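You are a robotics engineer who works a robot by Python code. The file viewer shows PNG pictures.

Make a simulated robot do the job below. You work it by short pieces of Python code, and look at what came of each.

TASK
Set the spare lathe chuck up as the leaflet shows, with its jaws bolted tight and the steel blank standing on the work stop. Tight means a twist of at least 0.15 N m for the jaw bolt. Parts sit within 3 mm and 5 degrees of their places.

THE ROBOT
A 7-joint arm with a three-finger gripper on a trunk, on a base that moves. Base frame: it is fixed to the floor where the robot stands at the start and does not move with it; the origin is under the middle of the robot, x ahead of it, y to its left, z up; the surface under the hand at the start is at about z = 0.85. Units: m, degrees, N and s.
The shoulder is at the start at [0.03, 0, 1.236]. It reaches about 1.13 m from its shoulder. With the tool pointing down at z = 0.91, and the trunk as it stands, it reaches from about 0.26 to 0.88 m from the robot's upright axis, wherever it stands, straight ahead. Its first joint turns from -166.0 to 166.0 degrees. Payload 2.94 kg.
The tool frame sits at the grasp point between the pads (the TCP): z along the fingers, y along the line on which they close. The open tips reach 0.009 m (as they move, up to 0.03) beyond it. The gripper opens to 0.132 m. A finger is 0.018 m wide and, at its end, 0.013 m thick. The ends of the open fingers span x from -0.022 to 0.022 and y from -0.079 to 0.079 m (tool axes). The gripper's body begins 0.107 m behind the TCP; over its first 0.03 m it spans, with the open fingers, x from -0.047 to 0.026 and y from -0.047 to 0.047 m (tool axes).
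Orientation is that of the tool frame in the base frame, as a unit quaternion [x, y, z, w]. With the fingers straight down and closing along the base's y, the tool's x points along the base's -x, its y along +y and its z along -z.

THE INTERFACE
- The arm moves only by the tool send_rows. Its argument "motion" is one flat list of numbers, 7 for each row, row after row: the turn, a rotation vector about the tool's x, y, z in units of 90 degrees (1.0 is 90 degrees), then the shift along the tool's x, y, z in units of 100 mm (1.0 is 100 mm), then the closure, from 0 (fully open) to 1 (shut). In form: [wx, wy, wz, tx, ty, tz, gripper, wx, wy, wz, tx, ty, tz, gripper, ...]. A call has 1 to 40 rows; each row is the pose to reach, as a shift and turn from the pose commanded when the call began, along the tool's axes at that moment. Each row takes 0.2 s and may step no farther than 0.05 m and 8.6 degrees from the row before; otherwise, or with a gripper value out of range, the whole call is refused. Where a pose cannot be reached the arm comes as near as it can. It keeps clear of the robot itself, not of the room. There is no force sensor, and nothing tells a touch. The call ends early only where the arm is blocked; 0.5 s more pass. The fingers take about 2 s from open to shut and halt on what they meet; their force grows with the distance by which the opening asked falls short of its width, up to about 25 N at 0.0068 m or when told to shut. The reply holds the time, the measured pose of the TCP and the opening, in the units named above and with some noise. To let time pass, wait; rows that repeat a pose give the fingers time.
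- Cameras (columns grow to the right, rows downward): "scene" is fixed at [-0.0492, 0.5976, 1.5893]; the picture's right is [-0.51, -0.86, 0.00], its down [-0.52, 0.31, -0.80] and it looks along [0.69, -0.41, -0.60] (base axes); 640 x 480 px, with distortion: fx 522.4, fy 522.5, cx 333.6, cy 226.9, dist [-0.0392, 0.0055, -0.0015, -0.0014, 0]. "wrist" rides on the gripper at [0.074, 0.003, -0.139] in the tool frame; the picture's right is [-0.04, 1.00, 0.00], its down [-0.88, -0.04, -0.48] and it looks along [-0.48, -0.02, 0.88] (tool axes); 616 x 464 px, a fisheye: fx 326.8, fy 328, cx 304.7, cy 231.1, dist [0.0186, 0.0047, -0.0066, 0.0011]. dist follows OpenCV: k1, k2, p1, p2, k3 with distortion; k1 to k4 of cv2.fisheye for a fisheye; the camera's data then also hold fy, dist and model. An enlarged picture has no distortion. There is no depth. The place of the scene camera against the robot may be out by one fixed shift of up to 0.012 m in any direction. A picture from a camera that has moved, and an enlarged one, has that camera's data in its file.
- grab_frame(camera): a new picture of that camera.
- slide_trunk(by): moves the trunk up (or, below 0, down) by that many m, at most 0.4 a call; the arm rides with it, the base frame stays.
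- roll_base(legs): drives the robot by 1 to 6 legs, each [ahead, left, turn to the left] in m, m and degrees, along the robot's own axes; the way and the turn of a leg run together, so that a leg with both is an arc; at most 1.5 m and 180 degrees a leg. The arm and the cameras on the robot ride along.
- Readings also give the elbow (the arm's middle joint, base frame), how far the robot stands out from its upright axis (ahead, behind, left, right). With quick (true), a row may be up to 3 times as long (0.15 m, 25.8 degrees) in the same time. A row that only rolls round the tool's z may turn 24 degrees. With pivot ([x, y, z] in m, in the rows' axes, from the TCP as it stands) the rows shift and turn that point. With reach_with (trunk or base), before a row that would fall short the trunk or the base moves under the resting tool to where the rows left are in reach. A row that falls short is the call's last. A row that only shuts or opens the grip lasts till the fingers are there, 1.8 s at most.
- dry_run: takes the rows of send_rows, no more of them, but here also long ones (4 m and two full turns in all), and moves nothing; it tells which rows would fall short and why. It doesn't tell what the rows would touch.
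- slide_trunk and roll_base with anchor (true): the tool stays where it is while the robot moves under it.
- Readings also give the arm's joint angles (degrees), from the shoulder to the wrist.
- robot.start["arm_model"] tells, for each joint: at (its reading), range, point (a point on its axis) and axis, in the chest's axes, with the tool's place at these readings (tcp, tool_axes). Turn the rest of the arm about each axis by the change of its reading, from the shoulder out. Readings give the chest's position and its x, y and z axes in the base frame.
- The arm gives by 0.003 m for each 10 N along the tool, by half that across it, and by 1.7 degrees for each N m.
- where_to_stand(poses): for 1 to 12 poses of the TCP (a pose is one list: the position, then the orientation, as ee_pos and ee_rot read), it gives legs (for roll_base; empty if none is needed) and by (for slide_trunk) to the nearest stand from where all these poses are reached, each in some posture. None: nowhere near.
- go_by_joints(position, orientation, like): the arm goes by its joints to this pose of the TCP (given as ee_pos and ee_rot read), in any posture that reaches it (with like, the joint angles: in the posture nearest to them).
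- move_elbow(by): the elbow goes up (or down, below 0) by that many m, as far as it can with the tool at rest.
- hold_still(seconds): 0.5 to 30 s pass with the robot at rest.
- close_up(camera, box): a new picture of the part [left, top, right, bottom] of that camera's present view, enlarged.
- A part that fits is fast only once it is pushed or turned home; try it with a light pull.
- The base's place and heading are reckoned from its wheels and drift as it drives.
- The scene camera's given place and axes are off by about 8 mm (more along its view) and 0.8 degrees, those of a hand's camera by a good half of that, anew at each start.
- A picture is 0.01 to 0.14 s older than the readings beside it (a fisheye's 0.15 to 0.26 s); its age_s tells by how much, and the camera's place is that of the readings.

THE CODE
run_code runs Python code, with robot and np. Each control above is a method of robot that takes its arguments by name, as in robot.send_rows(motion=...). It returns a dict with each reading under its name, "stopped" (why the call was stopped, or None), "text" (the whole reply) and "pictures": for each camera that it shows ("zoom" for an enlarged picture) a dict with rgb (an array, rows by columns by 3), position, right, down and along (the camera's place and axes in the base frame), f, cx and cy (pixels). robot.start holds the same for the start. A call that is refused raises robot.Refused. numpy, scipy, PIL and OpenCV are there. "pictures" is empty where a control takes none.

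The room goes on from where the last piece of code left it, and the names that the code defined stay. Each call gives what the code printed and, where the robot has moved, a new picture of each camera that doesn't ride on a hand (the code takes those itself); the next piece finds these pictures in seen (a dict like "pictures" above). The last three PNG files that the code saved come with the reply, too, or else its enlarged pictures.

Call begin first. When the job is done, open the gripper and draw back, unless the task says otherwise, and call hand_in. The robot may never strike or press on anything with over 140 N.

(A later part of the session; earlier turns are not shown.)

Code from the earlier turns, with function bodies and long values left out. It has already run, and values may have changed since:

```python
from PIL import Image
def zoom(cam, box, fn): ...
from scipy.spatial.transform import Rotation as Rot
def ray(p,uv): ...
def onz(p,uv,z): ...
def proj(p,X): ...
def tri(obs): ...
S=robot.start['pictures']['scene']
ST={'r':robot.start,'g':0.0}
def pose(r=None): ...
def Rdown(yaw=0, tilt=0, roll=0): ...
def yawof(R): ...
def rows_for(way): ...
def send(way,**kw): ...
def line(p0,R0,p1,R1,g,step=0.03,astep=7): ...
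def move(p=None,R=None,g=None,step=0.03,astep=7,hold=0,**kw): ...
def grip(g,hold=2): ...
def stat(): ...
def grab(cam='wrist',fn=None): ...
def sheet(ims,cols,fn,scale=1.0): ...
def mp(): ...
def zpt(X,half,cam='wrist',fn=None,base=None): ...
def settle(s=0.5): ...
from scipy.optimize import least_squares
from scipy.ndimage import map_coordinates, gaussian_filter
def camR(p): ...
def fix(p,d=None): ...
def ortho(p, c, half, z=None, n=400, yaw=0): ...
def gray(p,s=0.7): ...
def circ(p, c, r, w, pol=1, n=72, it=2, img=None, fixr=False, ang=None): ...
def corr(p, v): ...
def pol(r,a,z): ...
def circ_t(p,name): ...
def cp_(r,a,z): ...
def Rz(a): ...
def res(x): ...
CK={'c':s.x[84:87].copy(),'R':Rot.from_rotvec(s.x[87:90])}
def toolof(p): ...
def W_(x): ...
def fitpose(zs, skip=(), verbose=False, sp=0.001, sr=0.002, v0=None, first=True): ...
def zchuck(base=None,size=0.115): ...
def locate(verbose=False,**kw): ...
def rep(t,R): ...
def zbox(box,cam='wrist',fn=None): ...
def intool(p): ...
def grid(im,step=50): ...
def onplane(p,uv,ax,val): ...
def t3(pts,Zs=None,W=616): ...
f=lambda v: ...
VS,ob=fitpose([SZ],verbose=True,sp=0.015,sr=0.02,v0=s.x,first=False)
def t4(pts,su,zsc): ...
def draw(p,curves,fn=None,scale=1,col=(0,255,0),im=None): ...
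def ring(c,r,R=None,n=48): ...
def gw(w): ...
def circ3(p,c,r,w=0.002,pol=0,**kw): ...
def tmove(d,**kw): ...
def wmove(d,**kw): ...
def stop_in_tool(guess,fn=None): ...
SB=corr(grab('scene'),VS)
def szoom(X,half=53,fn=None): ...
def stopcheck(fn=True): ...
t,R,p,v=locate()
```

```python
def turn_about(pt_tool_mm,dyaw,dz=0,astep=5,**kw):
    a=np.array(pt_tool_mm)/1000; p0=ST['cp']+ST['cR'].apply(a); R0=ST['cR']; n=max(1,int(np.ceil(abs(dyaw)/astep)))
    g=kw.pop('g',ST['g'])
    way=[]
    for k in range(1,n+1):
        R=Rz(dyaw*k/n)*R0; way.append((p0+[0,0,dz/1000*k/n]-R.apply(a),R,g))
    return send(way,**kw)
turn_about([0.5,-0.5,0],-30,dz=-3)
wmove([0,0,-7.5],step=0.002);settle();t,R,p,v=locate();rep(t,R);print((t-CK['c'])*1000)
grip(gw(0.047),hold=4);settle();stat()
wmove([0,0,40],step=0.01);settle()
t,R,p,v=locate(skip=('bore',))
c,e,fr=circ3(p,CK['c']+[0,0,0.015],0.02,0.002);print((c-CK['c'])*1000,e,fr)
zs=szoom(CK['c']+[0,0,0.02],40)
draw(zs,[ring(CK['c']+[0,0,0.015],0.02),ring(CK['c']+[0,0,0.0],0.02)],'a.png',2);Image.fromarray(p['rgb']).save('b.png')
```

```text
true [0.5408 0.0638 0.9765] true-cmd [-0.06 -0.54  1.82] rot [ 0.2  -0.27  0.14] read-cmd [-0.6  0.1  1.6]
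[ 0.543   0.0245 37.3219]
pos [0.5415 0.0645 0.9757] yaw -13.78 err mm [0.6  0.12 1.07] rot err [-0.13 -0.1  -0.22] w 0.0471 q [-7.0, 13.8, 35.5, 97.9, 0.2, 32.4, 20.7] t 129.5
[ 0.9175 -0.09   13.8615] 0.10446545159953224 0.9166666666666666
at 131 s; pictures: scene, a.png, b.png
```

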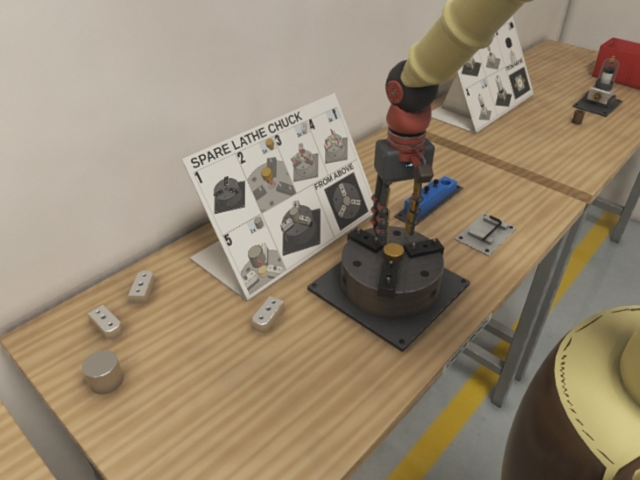

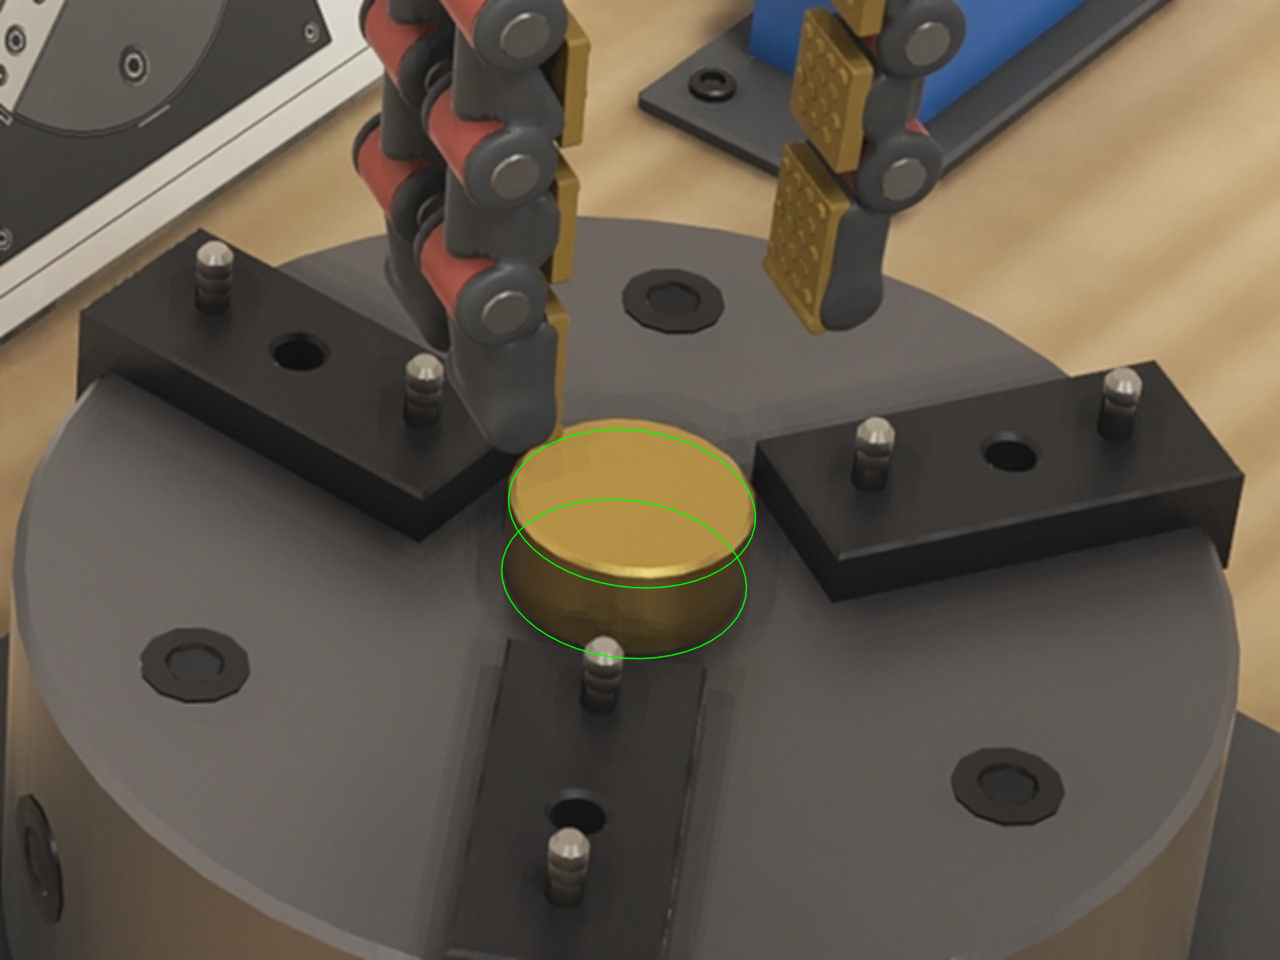

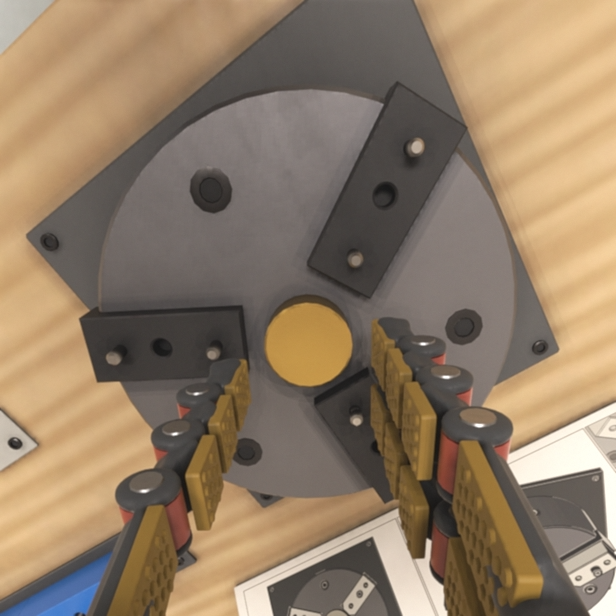

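```python
SKIP=['bore']
grip(1.0,hold=0)
for zr_ in [48,44,42,40,38,36,34]:
    move([ST['cp'][0],ST['cp'][1],CK['c'][2]+zr_/1000],step=0.005);settle(); t,R,p,v=locate(skip=SKIP); print(zr_,'true z rel %.2f'%((t-CK['c'])[2]*1000),end=' ');rep(t,R)
    if (t-ST['cp'])[2]>0.0042: break
szoom(CK['c']+[0,0,0.02],40,'b.png')
wmove([0,0,60],step=0.02)
zs=szoom(CK['c']+[0,0,0.02],40)
draw(zs,[ring(CK['c']+[0,0,0.016],0.02),ring(CK['c']+[0,0,0.0],0.02)],'a.png',2);
```

```text
48 true z rel 50.04 true [0.5409 0.0656 0.9892] true-cmd [0.02 1.19 2.04] rot [-0.08 -0.02  0.17] read-cmd [-0.8  2.   0.7]
44 true z rel 46.49 true [0.5409 0.0648 0.9856] true-cmd [0.04 0.41 2.49] rot [-0.09 -0.01  0.16] read-cmd [-0.7  1.2  1.5]
42 true z rel 43.89 true [0.5398 0.0652 0.983 ] true-cmd [-1.15  0.85  1.89] rot [-0.06  0.    0.17] read-cmd [-1.4  1.3  0.8]
40 true z rel 42.31 true [0.5401 0.0653 0.9814] true-cmd [-0.79  0.89  2.31] rot [-0.1  -0.03  0.16] read-cmd [-0.4  1.2  1.3]
38 true z rel 41.09 true [0.5411 0.0655 0.9802] true-cmd [0.21 1.12 3.09] rot [-0.09 -0.04  0.17] read-cmd [-0.2  1.7  1.6]
36 true z rel 41.05 true [0.5411 0.0655 0.9802] true-cmd [0.21 1.09 5.05] rot [-0.01 -0.08  0.17] read-cmd [-0.2  1.7  3.6]
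at 141 s; pictures: scene, b.png, a.png
```

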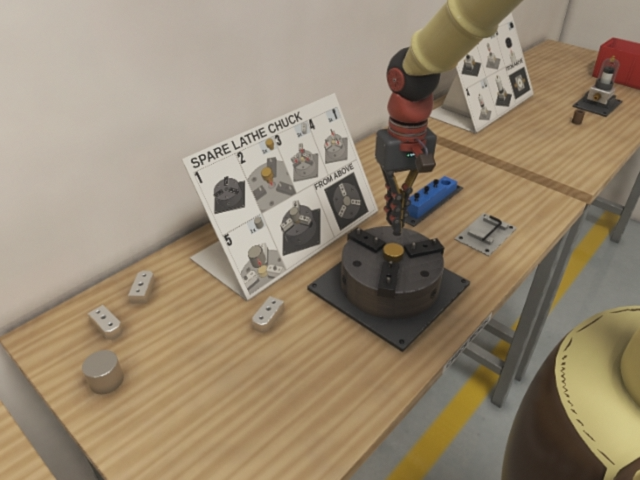

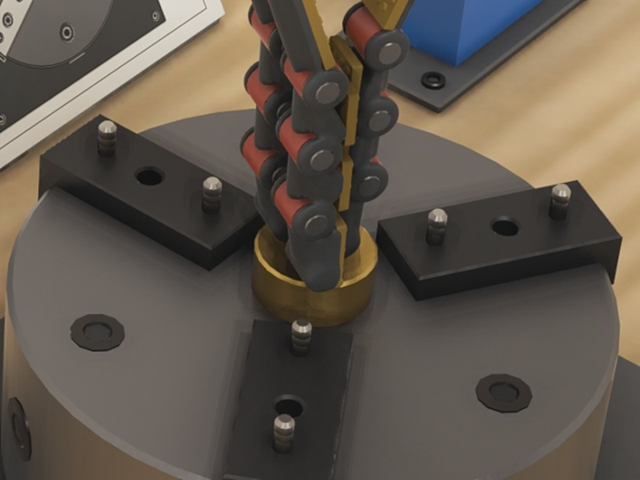

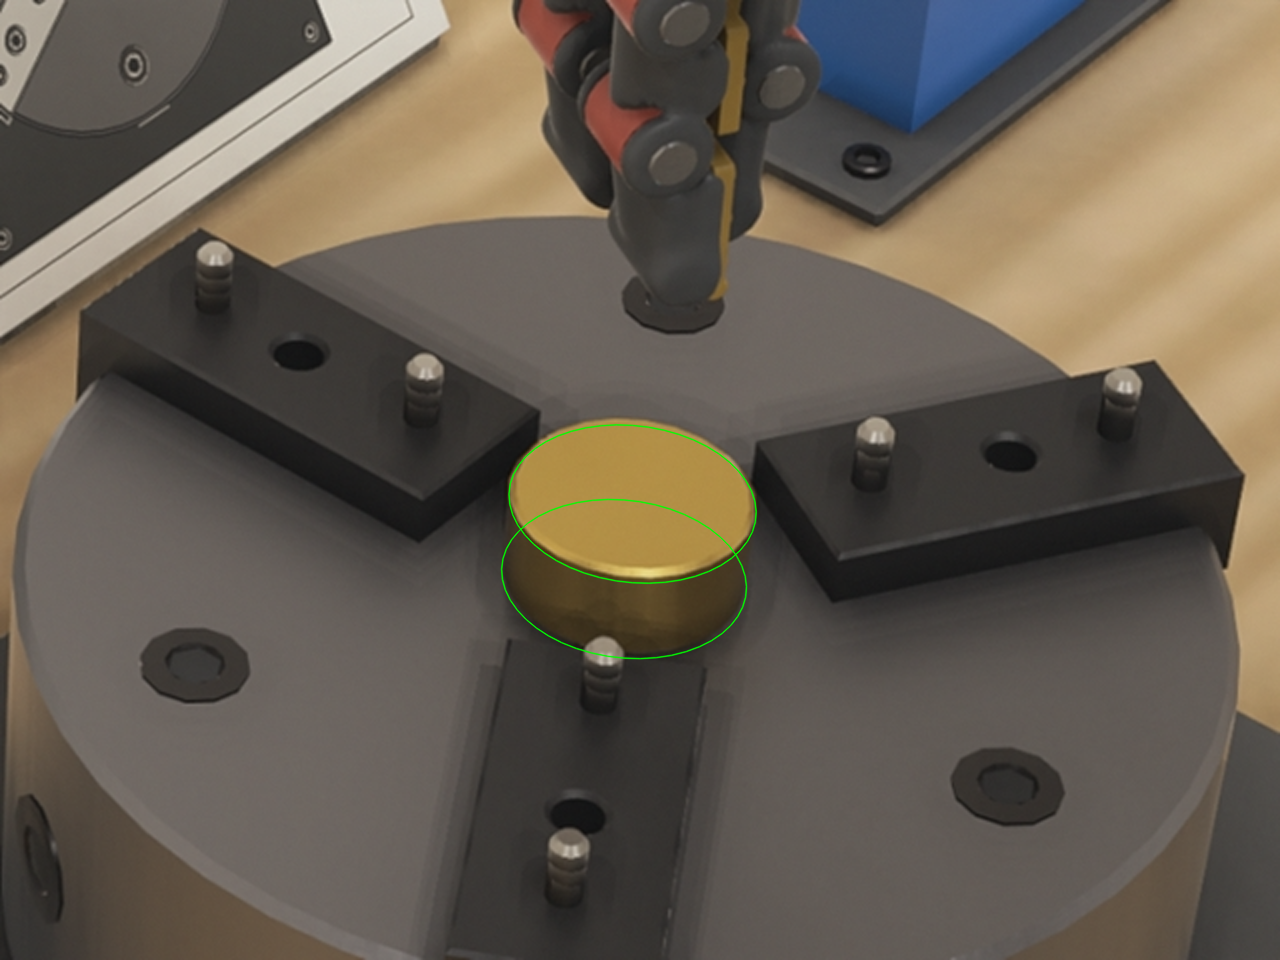

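```python
zj=corr(zbox([70,260,300,400],'scene'),VS)
JZ=0.878
JG={}
for n,pts in dict(A=[(533,203),(553,178),(568,160)],B=[(211,86),(200,111),(192,129)],C=[(115,223),(96,203),(81,189)]).items():
    X=onz(zj,pts,JZ); d=X[2]-X[0]; JG[n]=(X[1],np.degrees(np.arctan2(d[1],d[0]))); print(n,X[1],'outward dir',JG[n][1],np.linalg.norm(X[0]-X[1]),np.linalg.norm(X[2]-X[1]))
print('blank',onz(zj,(86,332),0.90))
S2=corr(S,VS)
for n,a in [('leaf bl',(247,300)),('leaf br',(378,210)),('leaf back',(192,258)),('table',(587,203)),('table',(345,479)),('table',(2,342))]:
    print(n,onz(S2,a,0.853))
A=JG['A'][0]
move([0.55,0.2,1.04],Rdown(16),g=0.2)
JV=[]
for off,yaw in [([-0.05,0,0.10],16),([-0.02,0,0.09],75),([-0.02,0,0.09],-45)]:
    move(A+off,Rdown(yaw));settle();stat()
    b=grab(); JV.append((b,fix(zpt(A,70,base=fix(b)))))
sheet([b['rgb'] for b,z in JV],3,'a.png');sheet([z['rgb'] for b,z in JV],3,'b.png')
```

```text
A [0.5949 0.3116 0.878 ] outward dir -58.47708293499018 0.025893550637617686 0.019460079538580356
B [0.7868 0.4991 0.878 ] outward dir 147.00191294304398 0.02655878073560202 0.018476527773120192
C [0.7339 0.5837 0.878 ] outward dir 15.57701180656061 0.025590914564742256 0.019195221352497346
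blank [0.6074 0.6133 0.9   ]
leaf bl [0.6604 0.3278 0.853 ]
leaf br [ 0.7761 -0.0805  0.853 ]
leaf back [0.8393 0.3763 0.853 ]
table [ 0.5218 -0.5652  0.853 ]
table [0.2527 0.3613 0.853 ]
table [0.793  0.7584 0.853 ]
pos [0.5436 0.3117 0.9771] yaw 16.10 err mm [-1.34  0.09 -0.9 ] rot err [ 0.11  0.02 -0.1 ] w 0.1057 q [-31.2, 23.8, 31.1, 85.2, -0.1, 39.7, 15.2] t 144.3
pos [0.5746 0.3104 0.9673] yaw 75.05 err mm [-0.34 -1.21 -0.7 ] rot err [-0.11 -0.23 -0.05] w 0.1057 q [-29.6, 27.8, 29.9, 80.9, 0.3, 41.0, -45.6] t 147.3
pos [0.5759 0.3115 0.9682] yaw -45.18 err mm [ 0.96 -0.11  0.2 ] rot err [-0.26 -0.02  0.18] w 0.1057 q [-29.8, 27.6, 30.1, 80.8, 0.0, 41.0, 74.8] t 151.7
at 152 s; pictures: scene, a.png, b.png
```

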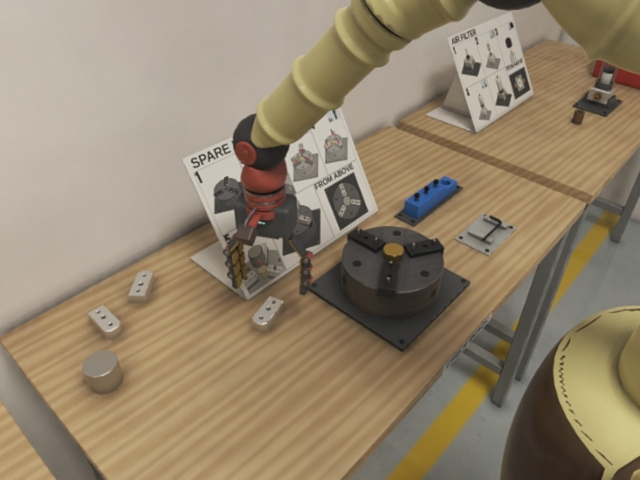

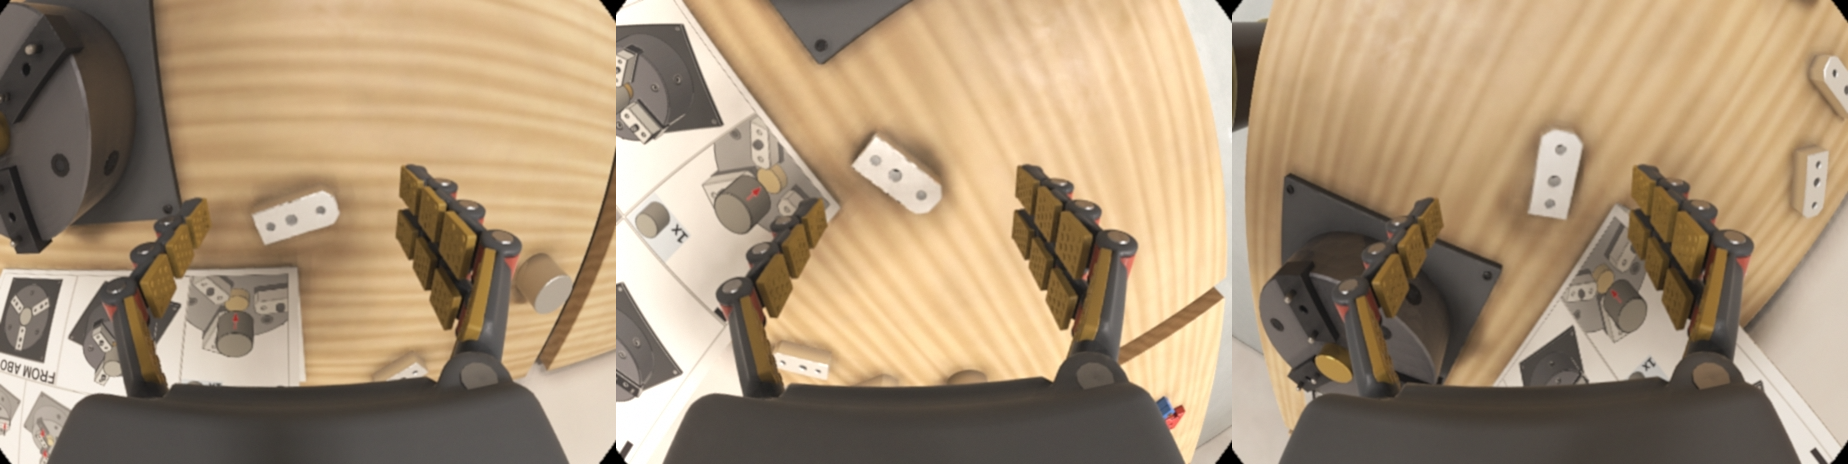

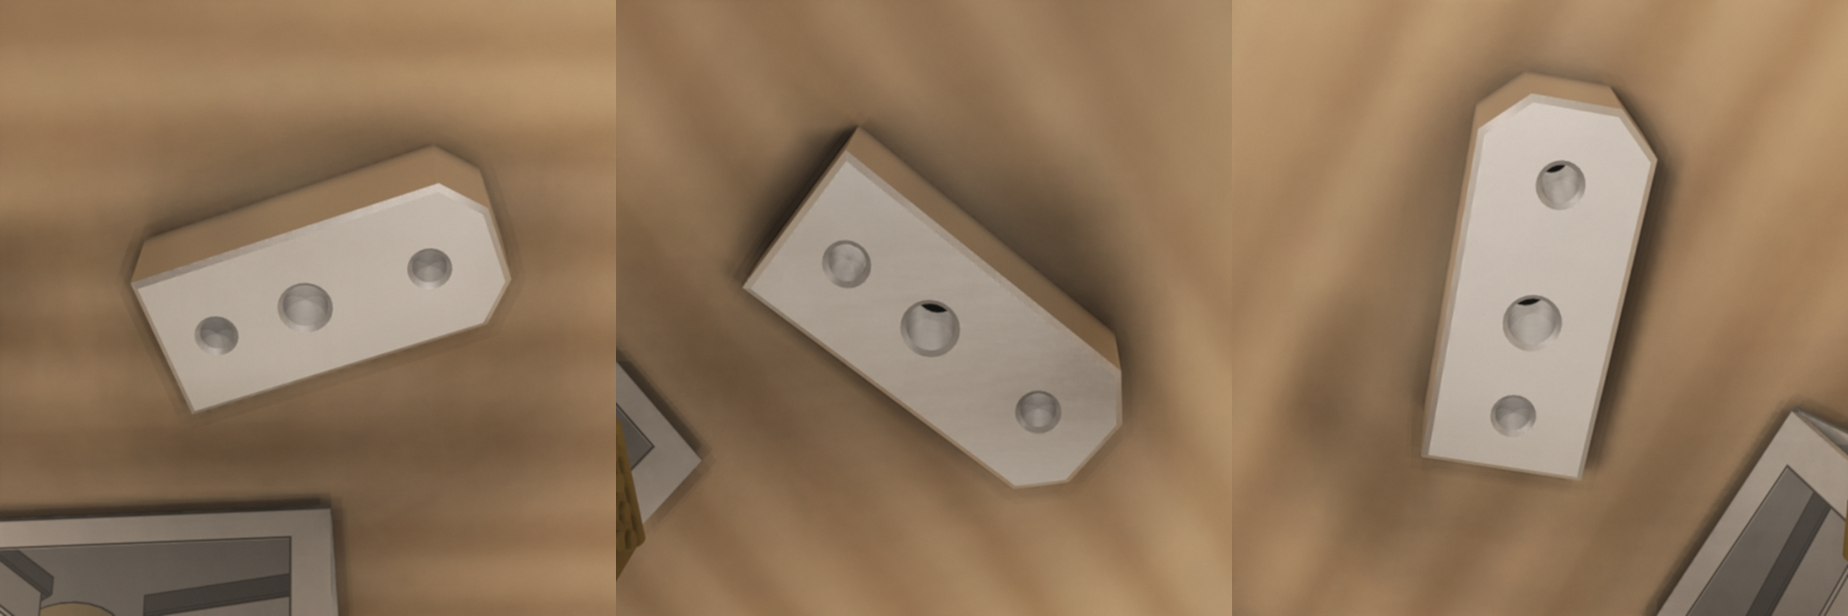

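```python
ZJ=[z for b,z in JV]
H={}
for n,pts in dict(o=[(216,335),(846,263),(1513,415)],m=[(305,307),(930,328),(1532,322)],i=[(429,268),(1038,411),(1560,185)]).items():
    X,e=t3(pts,ZJ);H[n]=X;print(n,X,e)
    for z in ZJ: print('   ',circ(z,X,0.0058 if n=='m' else 0.0047,0.001,pol=1,it=3))
print(np.linalg.norm(H['o']-H['m']),np.linalg.norm(H['i']-H['m']))
d=H['o']-H['i'];ja=np.degrees(np.arctan2(d[1],d[0]));print(ja)
sheet([grid(ortho(z,H['m'],0.05,n=600,yaw=ja),60) for z in ZJ],3,'a.png')
for n,pts in dict(bot1=[(434,145),(1115,334),(1477,104)],top1=[(438,184),(1121,371),(1479,128)],bot2=[(481,170),None,(1526,72)],bot3=[(145,241),(860,126),None]).items():
    X,e=t3(pts,ZJ);print(n,X,Rz(ja).inv().apply(X-H['m'])*1000,e)
```

```text
o [0.6054 0.2951 0.8775] [array([3.5, 3.4]), array([ 2.5, -6. ]), array([1.1, 1.2])]
    (array([0.6049, 0.2942, 0.8775]), np.float64(0.004394234529964945), np.float64(0.010613658505022716), np.float64(0.9583333333333334))
    (array([0.6063, 0.2961, 0.8775]), np.float64(0.0044169816553536415), np.float64(0.00918250768060247), np.float64(1.0))
    (array([0.6052, 0.295 , 0.8775]), np.float64(0.004391073040450587), np.float64(0.010222410950377459), np.float64(0.9861111111111112))
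m [0.5951 0.3112 0.8777] [array([3.8, 3.7]), array([ 2.6, -6.2]), array([1.1, 1.3])]
    (array([0.5946, 0.3103, 0.8777]), np.float64(0.005492196243081366), np.float64(0.014119415323851303), np.float64(0.9722222222222222))
    (array([0.5961, 0.3122, 0.8777]), np.float64(0.0055192620889804155), np.float64(0.01255171229373353), np.float64(1.0))
    (array([0.5949, 0.3111, 0.8777]), np.float64(0.005488895434026229), np.float64(0.012641810905427597), np.float64(0.9722222222222222))
i [0.5812 0.333  0.878 ] [array([3.8, 4.1]), array([ 2.6, -6.1]), array([1.1, 1.3])]
    (array([0.5806, 0.3322, 0.878 ]), np.float64(0.0043751550880839945), np.float64(0.008089836787043225), np.float64(0.9166666666666666))
    (array([0.5821, 0.3342, 0.878 ]), np.float64(0.004405261064485852), np.float64(0.009376771989049182), np.float64(1.0))
    (array([0.5809, 0.3331, 0.878 ]), np.float64(0.0043844407380235675), np.float64(0.008001399314115254), np.float64(1.0))
0.019138965683565753 0.025908901121586513
-57.472696673019456
bot1 [0.564  0.3306 0.856 ] [-33.1442 -15.8448 -21.7102] [array([3.8, 4.2]), array([ 1.9, -5.6]), array([0.3, 0.6])]
top1 [0.564  0.3305 0.8772] [-33.046  -15.8519  -0.5336] [array([4.7, 3.8]), array([ 2.1, -6. ]), array([0.6, 1.8])]
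bot2 [0.5671 0.3408 0.8538] [-40.0498  -7.7549 -23.9176] [array([-0.,  0.]), array([-0., -0.])]
bot3 [0.598  0.2765 0.8568] [ 30.7717 -16.2354 -20.8984] [array([3. , 3.4]), array([ 1.3, -5. ])]
at 152 s; pictures: a.png
```

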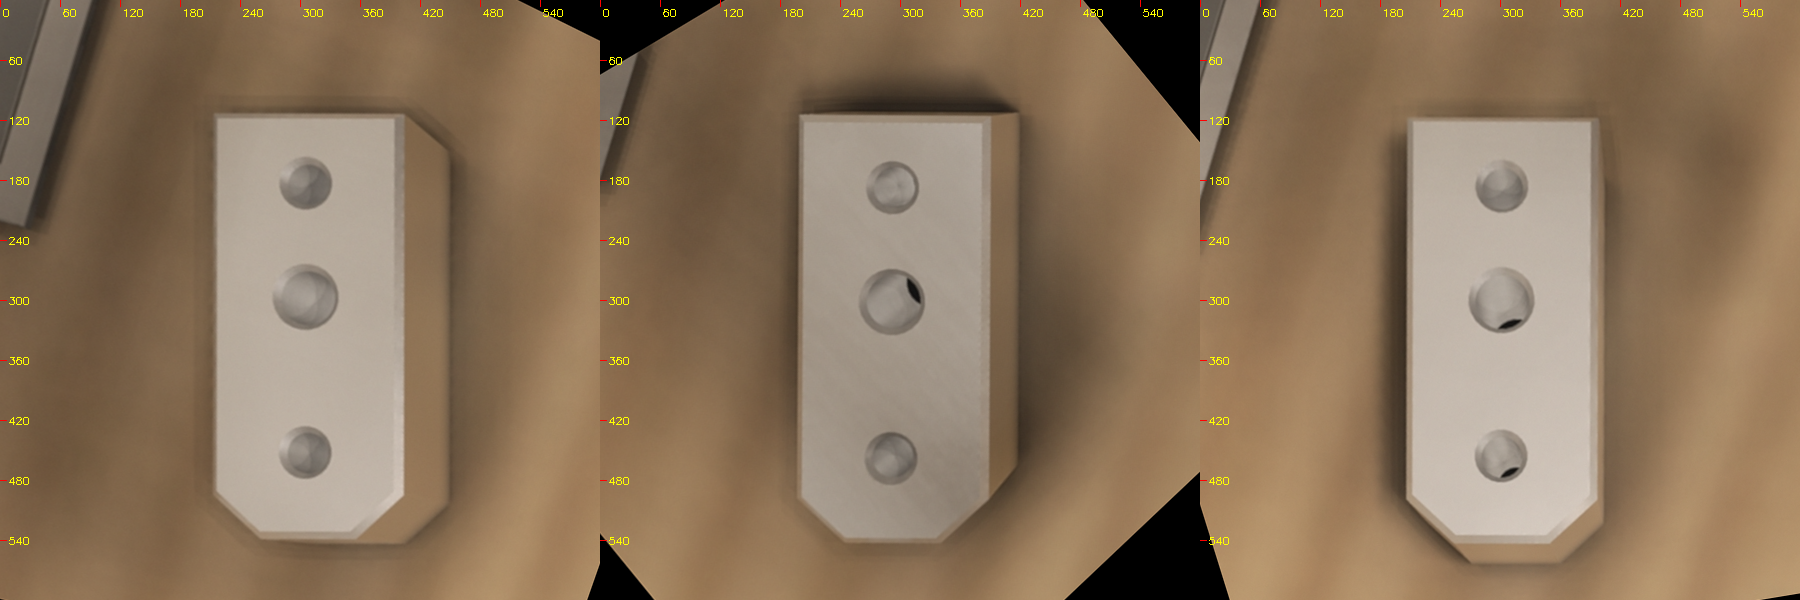

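```python
def edgepts(p,X,N,w,pol=0,G=None):
    G=gray(p) if G is None else G; t=np.linspace(-1,1,31); w=np.broadcast_to(w,(len(X),))
    Q=X[:,None]+N[:,None]*(w[:,None]*t[None])[...,None]; u=proj(p,Q.reshape(-1,3))
    I=map_coordinates(G,[u[:,1],u[:,0]],order=3,cval=np.nan).reshape(len(X),-1)
    g=np.gradient(I,axis=1); pol=np.broadcast_to(pol,(len(X),))[:,None]; g=np.where(pol==0,np.abs(g),g*pol)
    ok=np.isfinite(g).all(1); g=np.nan_to_num(g); k=g.argmax(1); ok&=(k>0)&(k<30); k=np.clip(k,1,29); i=np.arange(len(X))
    den=g[i,k-1]-2*g[i,k]+g[i,k+1]; sub=np.clip(0.5*(g[i,k-1]-g[i,k+1])/np.where(den<0,den,-1),-1,1)
    d=(t[k]+sub*(t[1]-t[0]))*w; mag=g[i,k]/(w*(t[1]-t[0])*1000)
    return d,ok&(mag>6),mag
JP=dict(rp=0.0044,rb=0.0055,hw=0.015,xo=0.030,xi=-0.0393)
def jawmodel():
    X=[];N=[];P=[];K=[]
    for k,(x,r) in enumerate([(-0.026,JP['rp']),(0,JP['rb']),(0.019,JP['rp'])]):
        for a in np.linspace(0,2*np.pi,48,endpoint=False):
            n=np.array([np.cos(a),np.sin(a),0]);X.append([x,0,0]+n*r);N.append(n);P.append(1);K.append(k)
    for s in(1,-1):
        for x in np.linspace(-0.03,0.028,60): X.append([x,s*JP['hw'],0]);N.append([0,s,0]);P.append(0);K.append(3)
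    for y in np.linspace(-0.013,0.013,24): X.append([JP['xo'],y,0]);N.append([1,0,0]);P.append(0);K.append(4)
    for y in np.linspace(-0.006,0.006,14): X.append([JP['xi'],y,0]);N.append([-1,0,0]);P.append(0);K.append(5)
    return np.array(X,float),np.array(N,float),np.array(P),np.array(K)
def fitobj(p,c,R,model,ws,st=0.01,use=None,verbose=False):
    X,N,P,K=model; c=np.array(c,float); R0=R
    for w,kk in ws:
        m=np.isin(K,kk); Xw=c+R.apply(X[m]); Nw=R.apply(N[m])
        d,ok,mag=edgepts(p,Xw,Nw,w,P[m]); D=ray(p,proj(p,Xw+Nw*d[:,None]))[ok]; Xo=X[m][ok];No=N[m][ok]; o=np.array(p['position'])
        def f(x):
            R1=Rot.from_rotvec(x[3:])*R; c1=c+x[:3]; oo=R1.inv().apply(o-c1); dd=R1.inv().apply(D)
            q=oo+dd*((Xo[:,2]-oo[2])/dd[:,2])[:,None]
            tl=(R0.inv()*R1).as_rotvec()[:2]
            return np.r_[((q-Xo)*No).sum(1)/0.00004,tl/(st if w<0.0007 else 1e-4)]
        s=least_squares(f,np.zeros(6),loss='cauchy' if w<0.0007 else 'soft_l1',f_scale=1 if w<0.0007 else 3,x_scale=1e-3)
        c=c+s.x[:3];R=Rot.from_rotvec(s.x[3:])*R
    e=s.fun[:-2]*0.04; Ko=K[m][ok]
    if verbose: print({int(k):(int((np.abs(e[Ko==k])<0.1).sum()),round(float(np.median(e[Ko==k])),3)) for k in set(Ko)})
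    return c,R,float((np.abs(e)<0.1).sum()/m.sum())
def fitjaw(p,c,R,first=0.002,**kw):
    return fitobj(p,c,R,jawmodel(),[(first,[0,1,2]),(0.001,[0,1,2]),(0.0005,[0,1,2]),(0.0004,range(6)),(0.0003,range(6))],**kw)
for z in ZJ:
    c,R,q=fitjaw(z,H['m'],Rz(ja),st=1e-4,verbose=True);print(c,R.as_euler('zyx',degrees=True),q)
R=Rdown(ja); JT=np.array([-0.004,-0.0008,0.0057])
move(H['m']-R.apply(JT)+[0,0,0.07],R,g=gw(0.05)); wmove([0,0,-35],step=0.015);settle();stat()
RJT=Rot.from_euler('y',180,degrees=True)
def jaw_in_tool(c,R=None,fn=None,half=85,**kw):
    R=R or RJT
    b=fix(grab()); t,Rt=toolof(b); z=zpt(t+Rt.apply(c+R.apply([-0.006,0,0])),half,base=b); p=intool(z)
    c,R,q=fitjaw(p,c,R,**kw)
    if fn: draw(p,[c+R.apply(x) for x in jawmodel()[0][::4]],fn)
    print('jaw in tool',(c*1000).round(2),'rot',np.degrees((R*RJT.inv()).as_rotvec()).round(2),'q %.2f'%q)
    return c,R,z
c,Rj,z=jaw_in_tool(JT+[0,0,0.036],fn='a.png',first=0.003,verbose=True)
```

```text
{0: (43, 0.023), 1: (42, 0.02), 2: (44, 0.026), 3: (112, -0.004), 4: (7, -0.147), 5: (14, -0.029)}
[0.5949 0.3103 0.8772] [-57.5841   1.0226  -0.6509] 0.8675496688741722
{0: (48, 0.005), 1: (47, 0.012), 2: (26, -0.003), 3: (29, -0.118), 4: (24, -0.012), 5: (14, 0.018)}
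[0.596  0.3122 0.8779] [-57.8372   0.0034   0.0008] 0.6225165562913907
{0: (48, 0.01), 1: (44, 0.008), 2: (27, -0.013), 3: (5, -0.12), 4: (24, -0.01), 5: (14, 0.015)}
[0.5951 0.3109 0.8769] [-57.6516  -0.0001  -0.002 ] 0.5364238410596026
pos [0.5941 0.3183 0.9194] yaw -57.49 err mm [0.43 3.3  0.97] rot err [-0.11 -0.2   0.01] w 0.0503 q [-29.4, 34.0, 30.4, 76.1, -0.3, 38.9, 87.2] t 154.6
{0: (4, 0.036), 1: (4, -0.009), 2: (5, -0.016), 3: (14, -0.012), 4: (1, -0.009), 5: (4, -0.066)}
jaw in tool [18.07 22.79  3.6 ] rot [  0.15  -0.31 -53.05] q 0.11
at 155 s; pictures: scene, a.png
```

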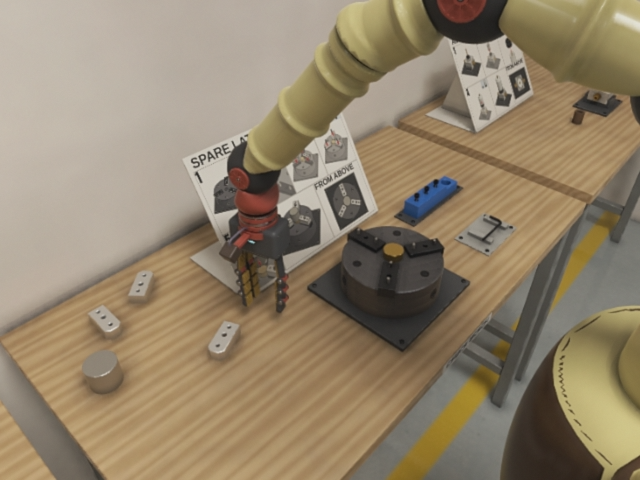

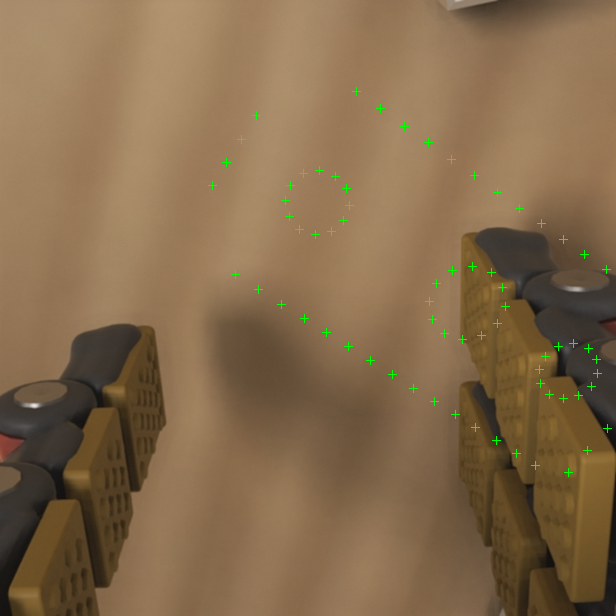

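```python
print(ST['r']['text'])
wmove([0,0,90],step=0.02);settle()
sn=grab('scene')
dd=np.abs(sn['rgb'].astype(int)-S['rgb'].astype(int)).sum(2)
sheet([sn['rgb'],np.repeat(np.clip(dd*2,0,255).astype(np.uint8)[...,None],3,2)],2,'a.png')
zj2=corr(zbox([70,260,300,400],'scene',fn='b.png'),VS)
grab(fn='c.png');
```

```text
clock: 154.6
ee_pos: [0.5941, 0.3183, 0.9194]
ee_rot: [0.481, 0.877, 0.0, 0.002]
grip_width: 0.0503
joint angles: [-29.4, 34.0, 30.4, 76.1, -0.3, 38.9, 87.2]
elbow: [0.3311, 0.1717, 1.4859]
trunk travel left (down, up): [-0.304, 0.236]
robot x, y, heading: [-0.0016, -0.0029, 0.1]
stands out: [0.659, 0.27, 0.406, 0.27]
chest position: [0.006, 0.0046, 1.2399]
chest axes: [[1.0, 0.0, -0.0052], [0.0, 1.0, -0.0036], [0.0052, 0.0036, 1.0]]
at 156 s; pictures: scene, a.png, b.png, c.png
```

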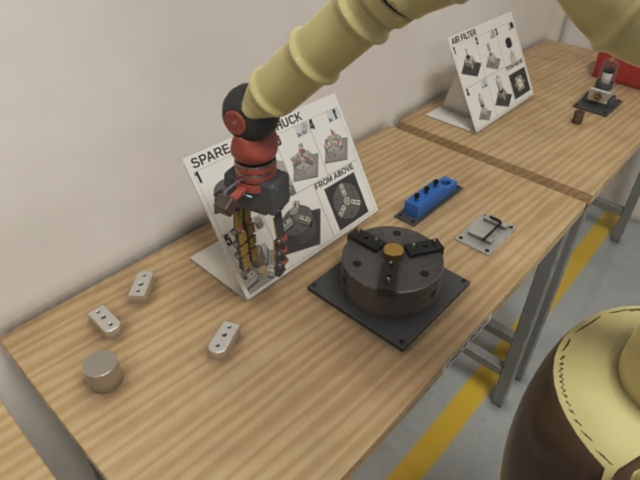

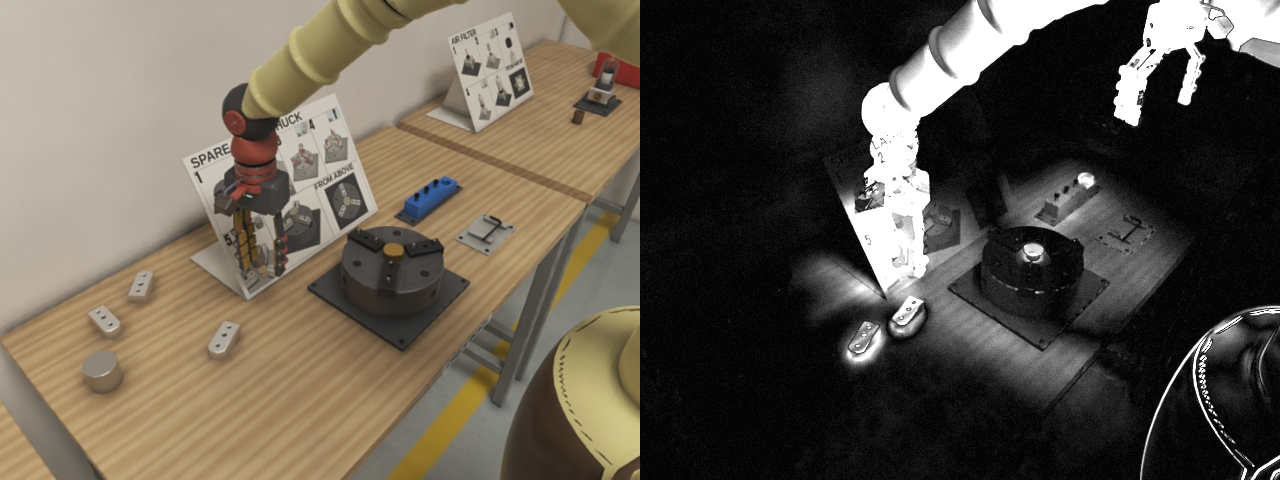

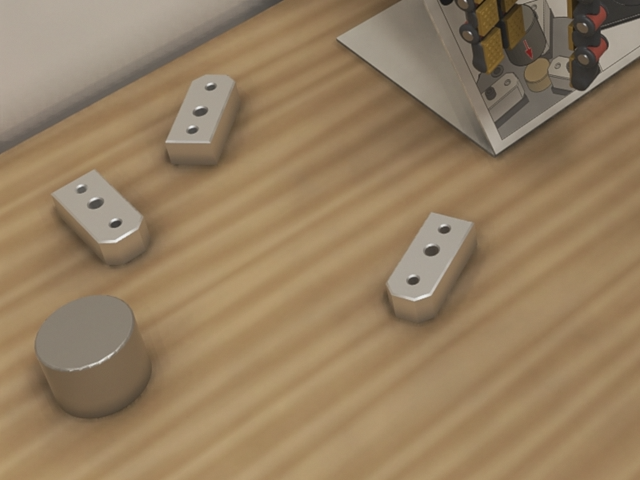

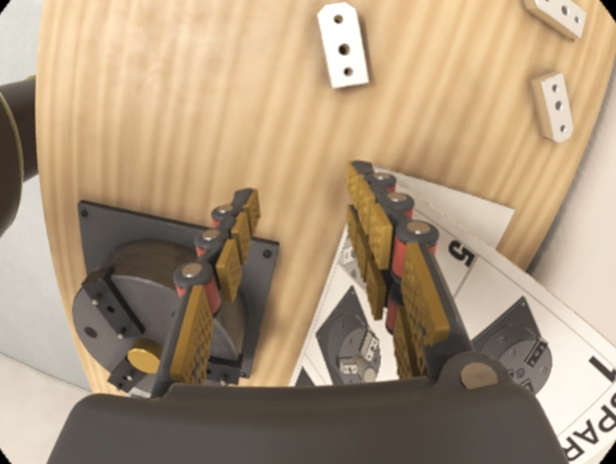

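```python
def jaw_from_scene(z,pts):
    X=onz(z,pts,0.8777); d=X[2]-X[0]; return X[1],np.degrees(np.arctan2(d[1],d[0]))
A,ja=jaw_from_scene(zj2,[(413,280),(431,250),(444,229)]);print(A,ja)
def jaw_world(c,a,fn=None,first=0.003,half=None):
    b=fix(grab()); d=np.linalg.norm(b['position']-c); z=fix(zpt(c+Rz(a).apply([-0.005,0,0]),half or int(327*0.055/d),base=b))
    c,R,q=fitjaw(z,c,Rz(a),st=1e-4,first=first)
    if fn: draw(z,[c+R.apply(x) for x in jawmodel()[0][::4]],fn)
    a=R.as_euler('zyx',degrees=True)[0]; print('jaw',c,'dir %.2f q %.2f'%(a,q)); return c,a,q
R=Rdown(ja)
move(A-R.apply(JT)+[0,0,0.10],R);move(A-R.apply(JT)+[0,0,0.04],R,step=0.015);settle();stat()
A,ja,q=jaw_world(A,ja,'a.png',first=0.004)
```

```text
[0.5789 0.4084 0.8777] -48.997057997679555
pos [0.5786 0.4111 0.9224] yaw -48.77 err mm [ 1.68 -0.84 -1.  ] rot err [-0.1  -0.21 -0.22] w 0.0503 q [-37.0, 38.8, 27.5, 69.9, -0.2, 43.3, 85.9] t 159.6
jaw [0.5775 0.4077 0.8784] dir -49.36 q 0.55
at 160 s; pictures: scene, a.png
```

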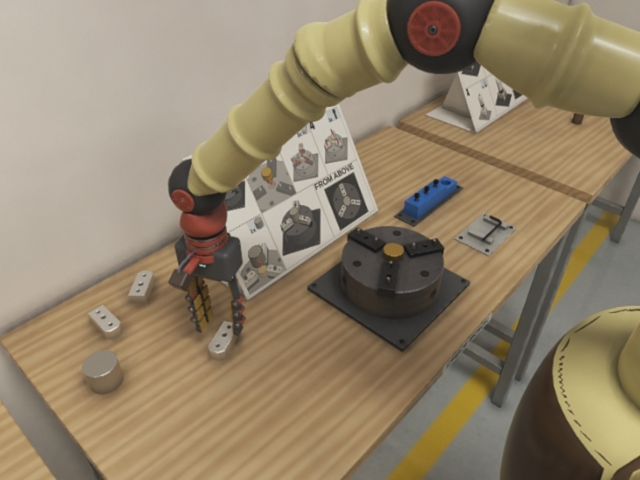

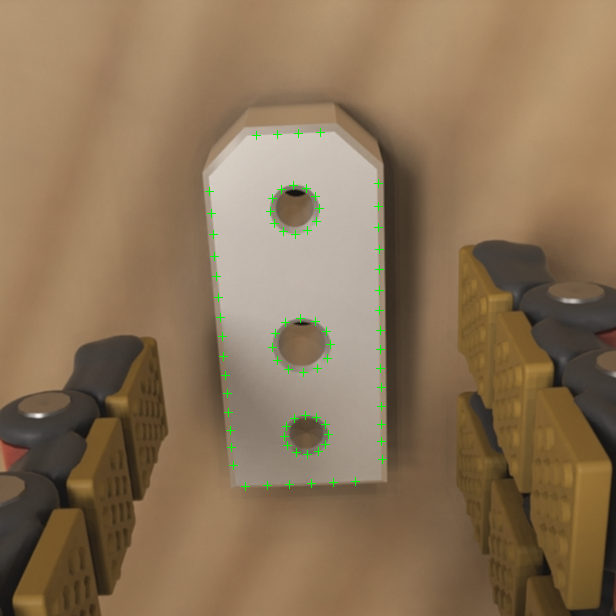

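```python
z4=fix(zpt(A,85,base=fix(grab())))
for z,c,a in [(ZJ[0],[0.5949,0.3103,0.8775],-57.6),(ZJ[1],[0.596,0.3122,0.8775],-57.8),(ZJ[2],[0.5951,0.3109,0.8775],-57.65),(z4,[A[0],A[1],0.8775],ja)]:
    c=np.array(c);Hs=[circ(z,c+Rz(a).apply([x,0,0]),r,0.001,pol=1,it=3) for x,r in [(-0.026,0.0044),(0,0.0055),(0.019,0.0044)]]
    d=Hs[2][0]-Hs[0][0]; a=np.degrees(np.arctan2(d[1],d[0])); sc=0.045/np.linalg.norm(d); R=Rz(a); c=Hs[0][0]+d*26/45
    X,N,P,K=jawmodel(); dd,ok,mag=edgepts(z,c+R.apply(X)/sc,R.apply(N),0.0004,P)
    print('sc %.4f'%sc,'mid',(R.inv().apply(Hs[1][0]-c)*1000*sc).round(2),'r',[round(h[1]*sc*1000,3) for h in Hs],'sides',[round(np.median(dd[ok&(K==3)&(N[:,1]*s>0)])*1000,2) for s in(1,-1)],'ends',[round(np.median(dd[ok&(K==k)])*1000,2) for k in (4,5)])
```

```text
sc 0.9996 mid [-0.01 -0.01  0.  ] r [np.float64(4.382), np.float64(5.495), np.float64(4.393)] sides [np.float64(-0.17), np.float64(-0.18)] ends [np.float64(-0.2), np.float64(-0.09)]
sc 0.9943 mid [ 0. -0.  0.] r [np.float64(4.389), np.float64(5.493), np.float64(4.392)] sides [np.float64(-0.19), np.float64(-0.18)] ends [np.float64(-0.19), np.float64(-0.08)]
sc 0.9986 mid [-0.01 -0.01  0.  ] r [np.float64(4.387), np.float64(5.486), np.float64(4.386)] sides [np.float64(-0.18), np.float64(-0.17)] ends [np.float64(-0.19), np.float64(-0.08)]
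sc 0.9917 mid [-0.02 -0.28  0.  ] r [np.float64(4.381), np.float64(5.483), np.float64(3.996)] sides [np.float64(-0.25), np.float64(-0.02)] ends [np.float64(0.17), np.float64(-0.09)]
at 160 s; pictures: 362_zoom.png
```

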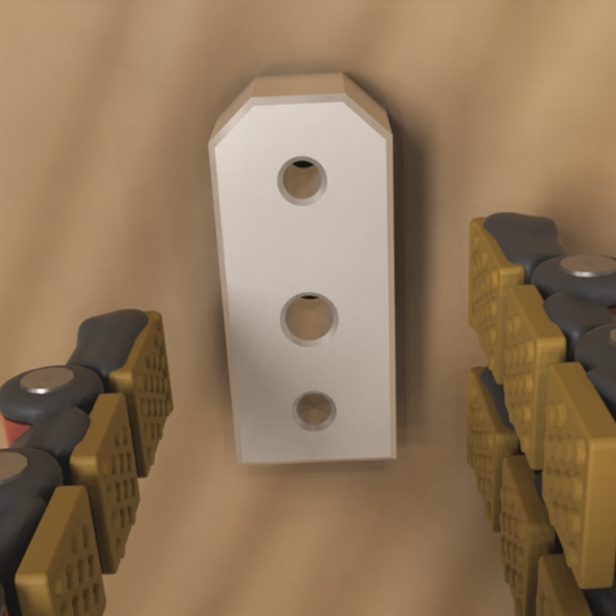

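```python
JP.update(rp=0.00439,rb=0.00549,hw=0.01482,xo=0.0298,xi=-0.03922)
def fitjaw(p,c,R,first=0.002,**kw):
    M=jawmodel(); best=None; vb=kw.pop('verbose',False)
    c1,R1,_=fitobj(p,c,R,M,[(first,[0,1,2]),(0.001,[0,1,2])],**kw) if first else (np.array(c),R,0)
    for sc in (1,1.008,0.992,1.016):
        cc=p['position']+(c1-p['position'])*sc
        o=fitobj(p,cc,R1,M,[(0.0005,range(6)),(0.0004,range(6)),(0.0003,range(6))],verbose=vb,**kw)
        if best is None or o[2]>best[2]: best=o
        if best[2]>0.85: break
    return best
def pick_align(JT,dz,fn=None):
    c,Rj,z=jaw_in_tool(JT+[0,0,dz],fn=fn,first=0.003,st=1e-3)
    yaw=np.degrees((Rj*RJT.inv()).as_rotvec())[2]
    return c,yaw
c,yw=pick_align(JT,0.039)
R=ST['cR']*Rz(yw); move(ST['cp']+ST['cR'].apply(c)-R.apply(JT)+[0,0,0.001],R,step=0.008);settle();stat()
c,yw=pick_align(JT,0.001,'a.png')
```

```text
jaw in tool [-2.27 -2.48 46.56] rot [-0.01 -0.    0.5 ] q 0.88
pos [0.5755 0.4138 0.8829] yaw -49.29 err mm [ 0.96  1.65 -0.64] rot err [ 0.06 -0.15 -0.21] w 0.0503 q [-37.2, 41.9, 28.5, 68.6, -0.2, 40.5, 86.6] t 161.5
jaw in tool [-4.65 -0.47  6.95] rot [ 0.    0.01 -0.01] q 0.89
at 161 s; pictures: scene, a.png
```

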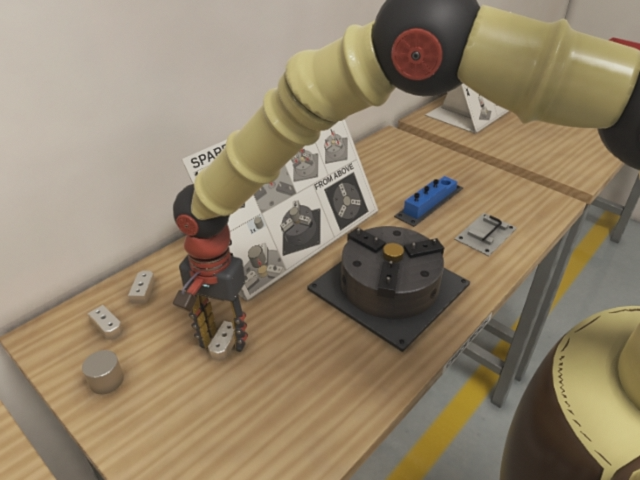

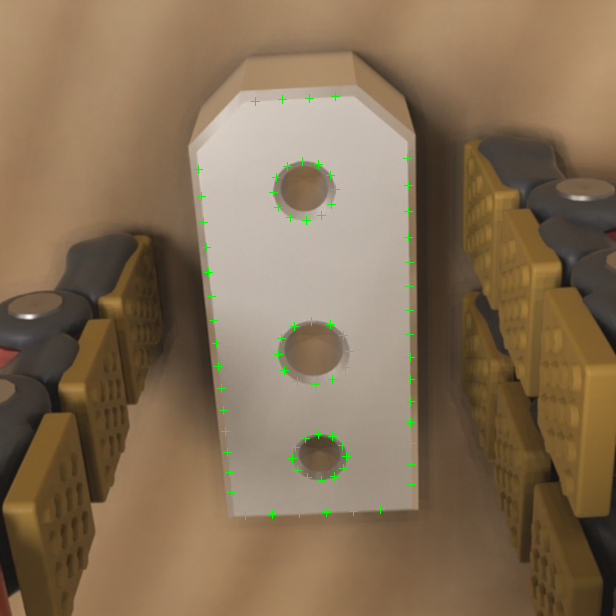

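```python
grip(gw(0.036),hold=0);grip(1.0);settle();stat()
cj,Rj,z=jaw_in_tool(c,st=0.01,first=0.001)
wmove([0,0,15],step=0.005);wmove([0,0,115],step=0.02);settle();stat()
cj,Rj,z=jaw_in_tool(cj,st=0.01,first=0.001,verbose=True)
p=intool(z)
def jawwire(c,R,h=0.024):
    o=np.array([[0.031,0.016],[-0.033,0.016],[-0.0404,0.008],[-0.0404,-0.008],[-0.033,-0.016],[0.031,-0.016],[0.031,0.016]])
    return [c+R.apply(np.c_[o,np.full(7,zz)]) for zz in(-0.0012,-h)]
draw(p,jawwire(cj,Rj),'a.png',2);
```

```text
pos [0.5756 0.4126 0.884 ] yaw -49.29 err mm [1.06 0.45 0.46] rot err [ 0.26 -0.25 -0.21] w 0.032 q [-37.2, 42.1, 28.5, 68.5, -0.3, 40.8, 86.7] t 164.1
jaw in tool [-4.75 -0.94  6.8 ] rot [-0.   -0.01 -0.01] q 0.89
pos [0.5717 0.413  1.0124] yaw -49.29 err mm [-2.84  0.85 -1.14] rot err [ 0.26 -0.25 -0.21] w 0.032 q [-37.5, 32.0, 25.1, 72.4, -0.2, 50.2, 86.9] t 167.2
{0: (43, 0.007), 1: (48, 0.013), 2: (43, 0.003), 3: (117, 0.0), 5: (14, -0.006)}
jaw in tool [-4.72 -0.94  6.76] rot [-0.29  0.15 -0.01] q 0.88
at 167 s; pictures: scene, a.png
```

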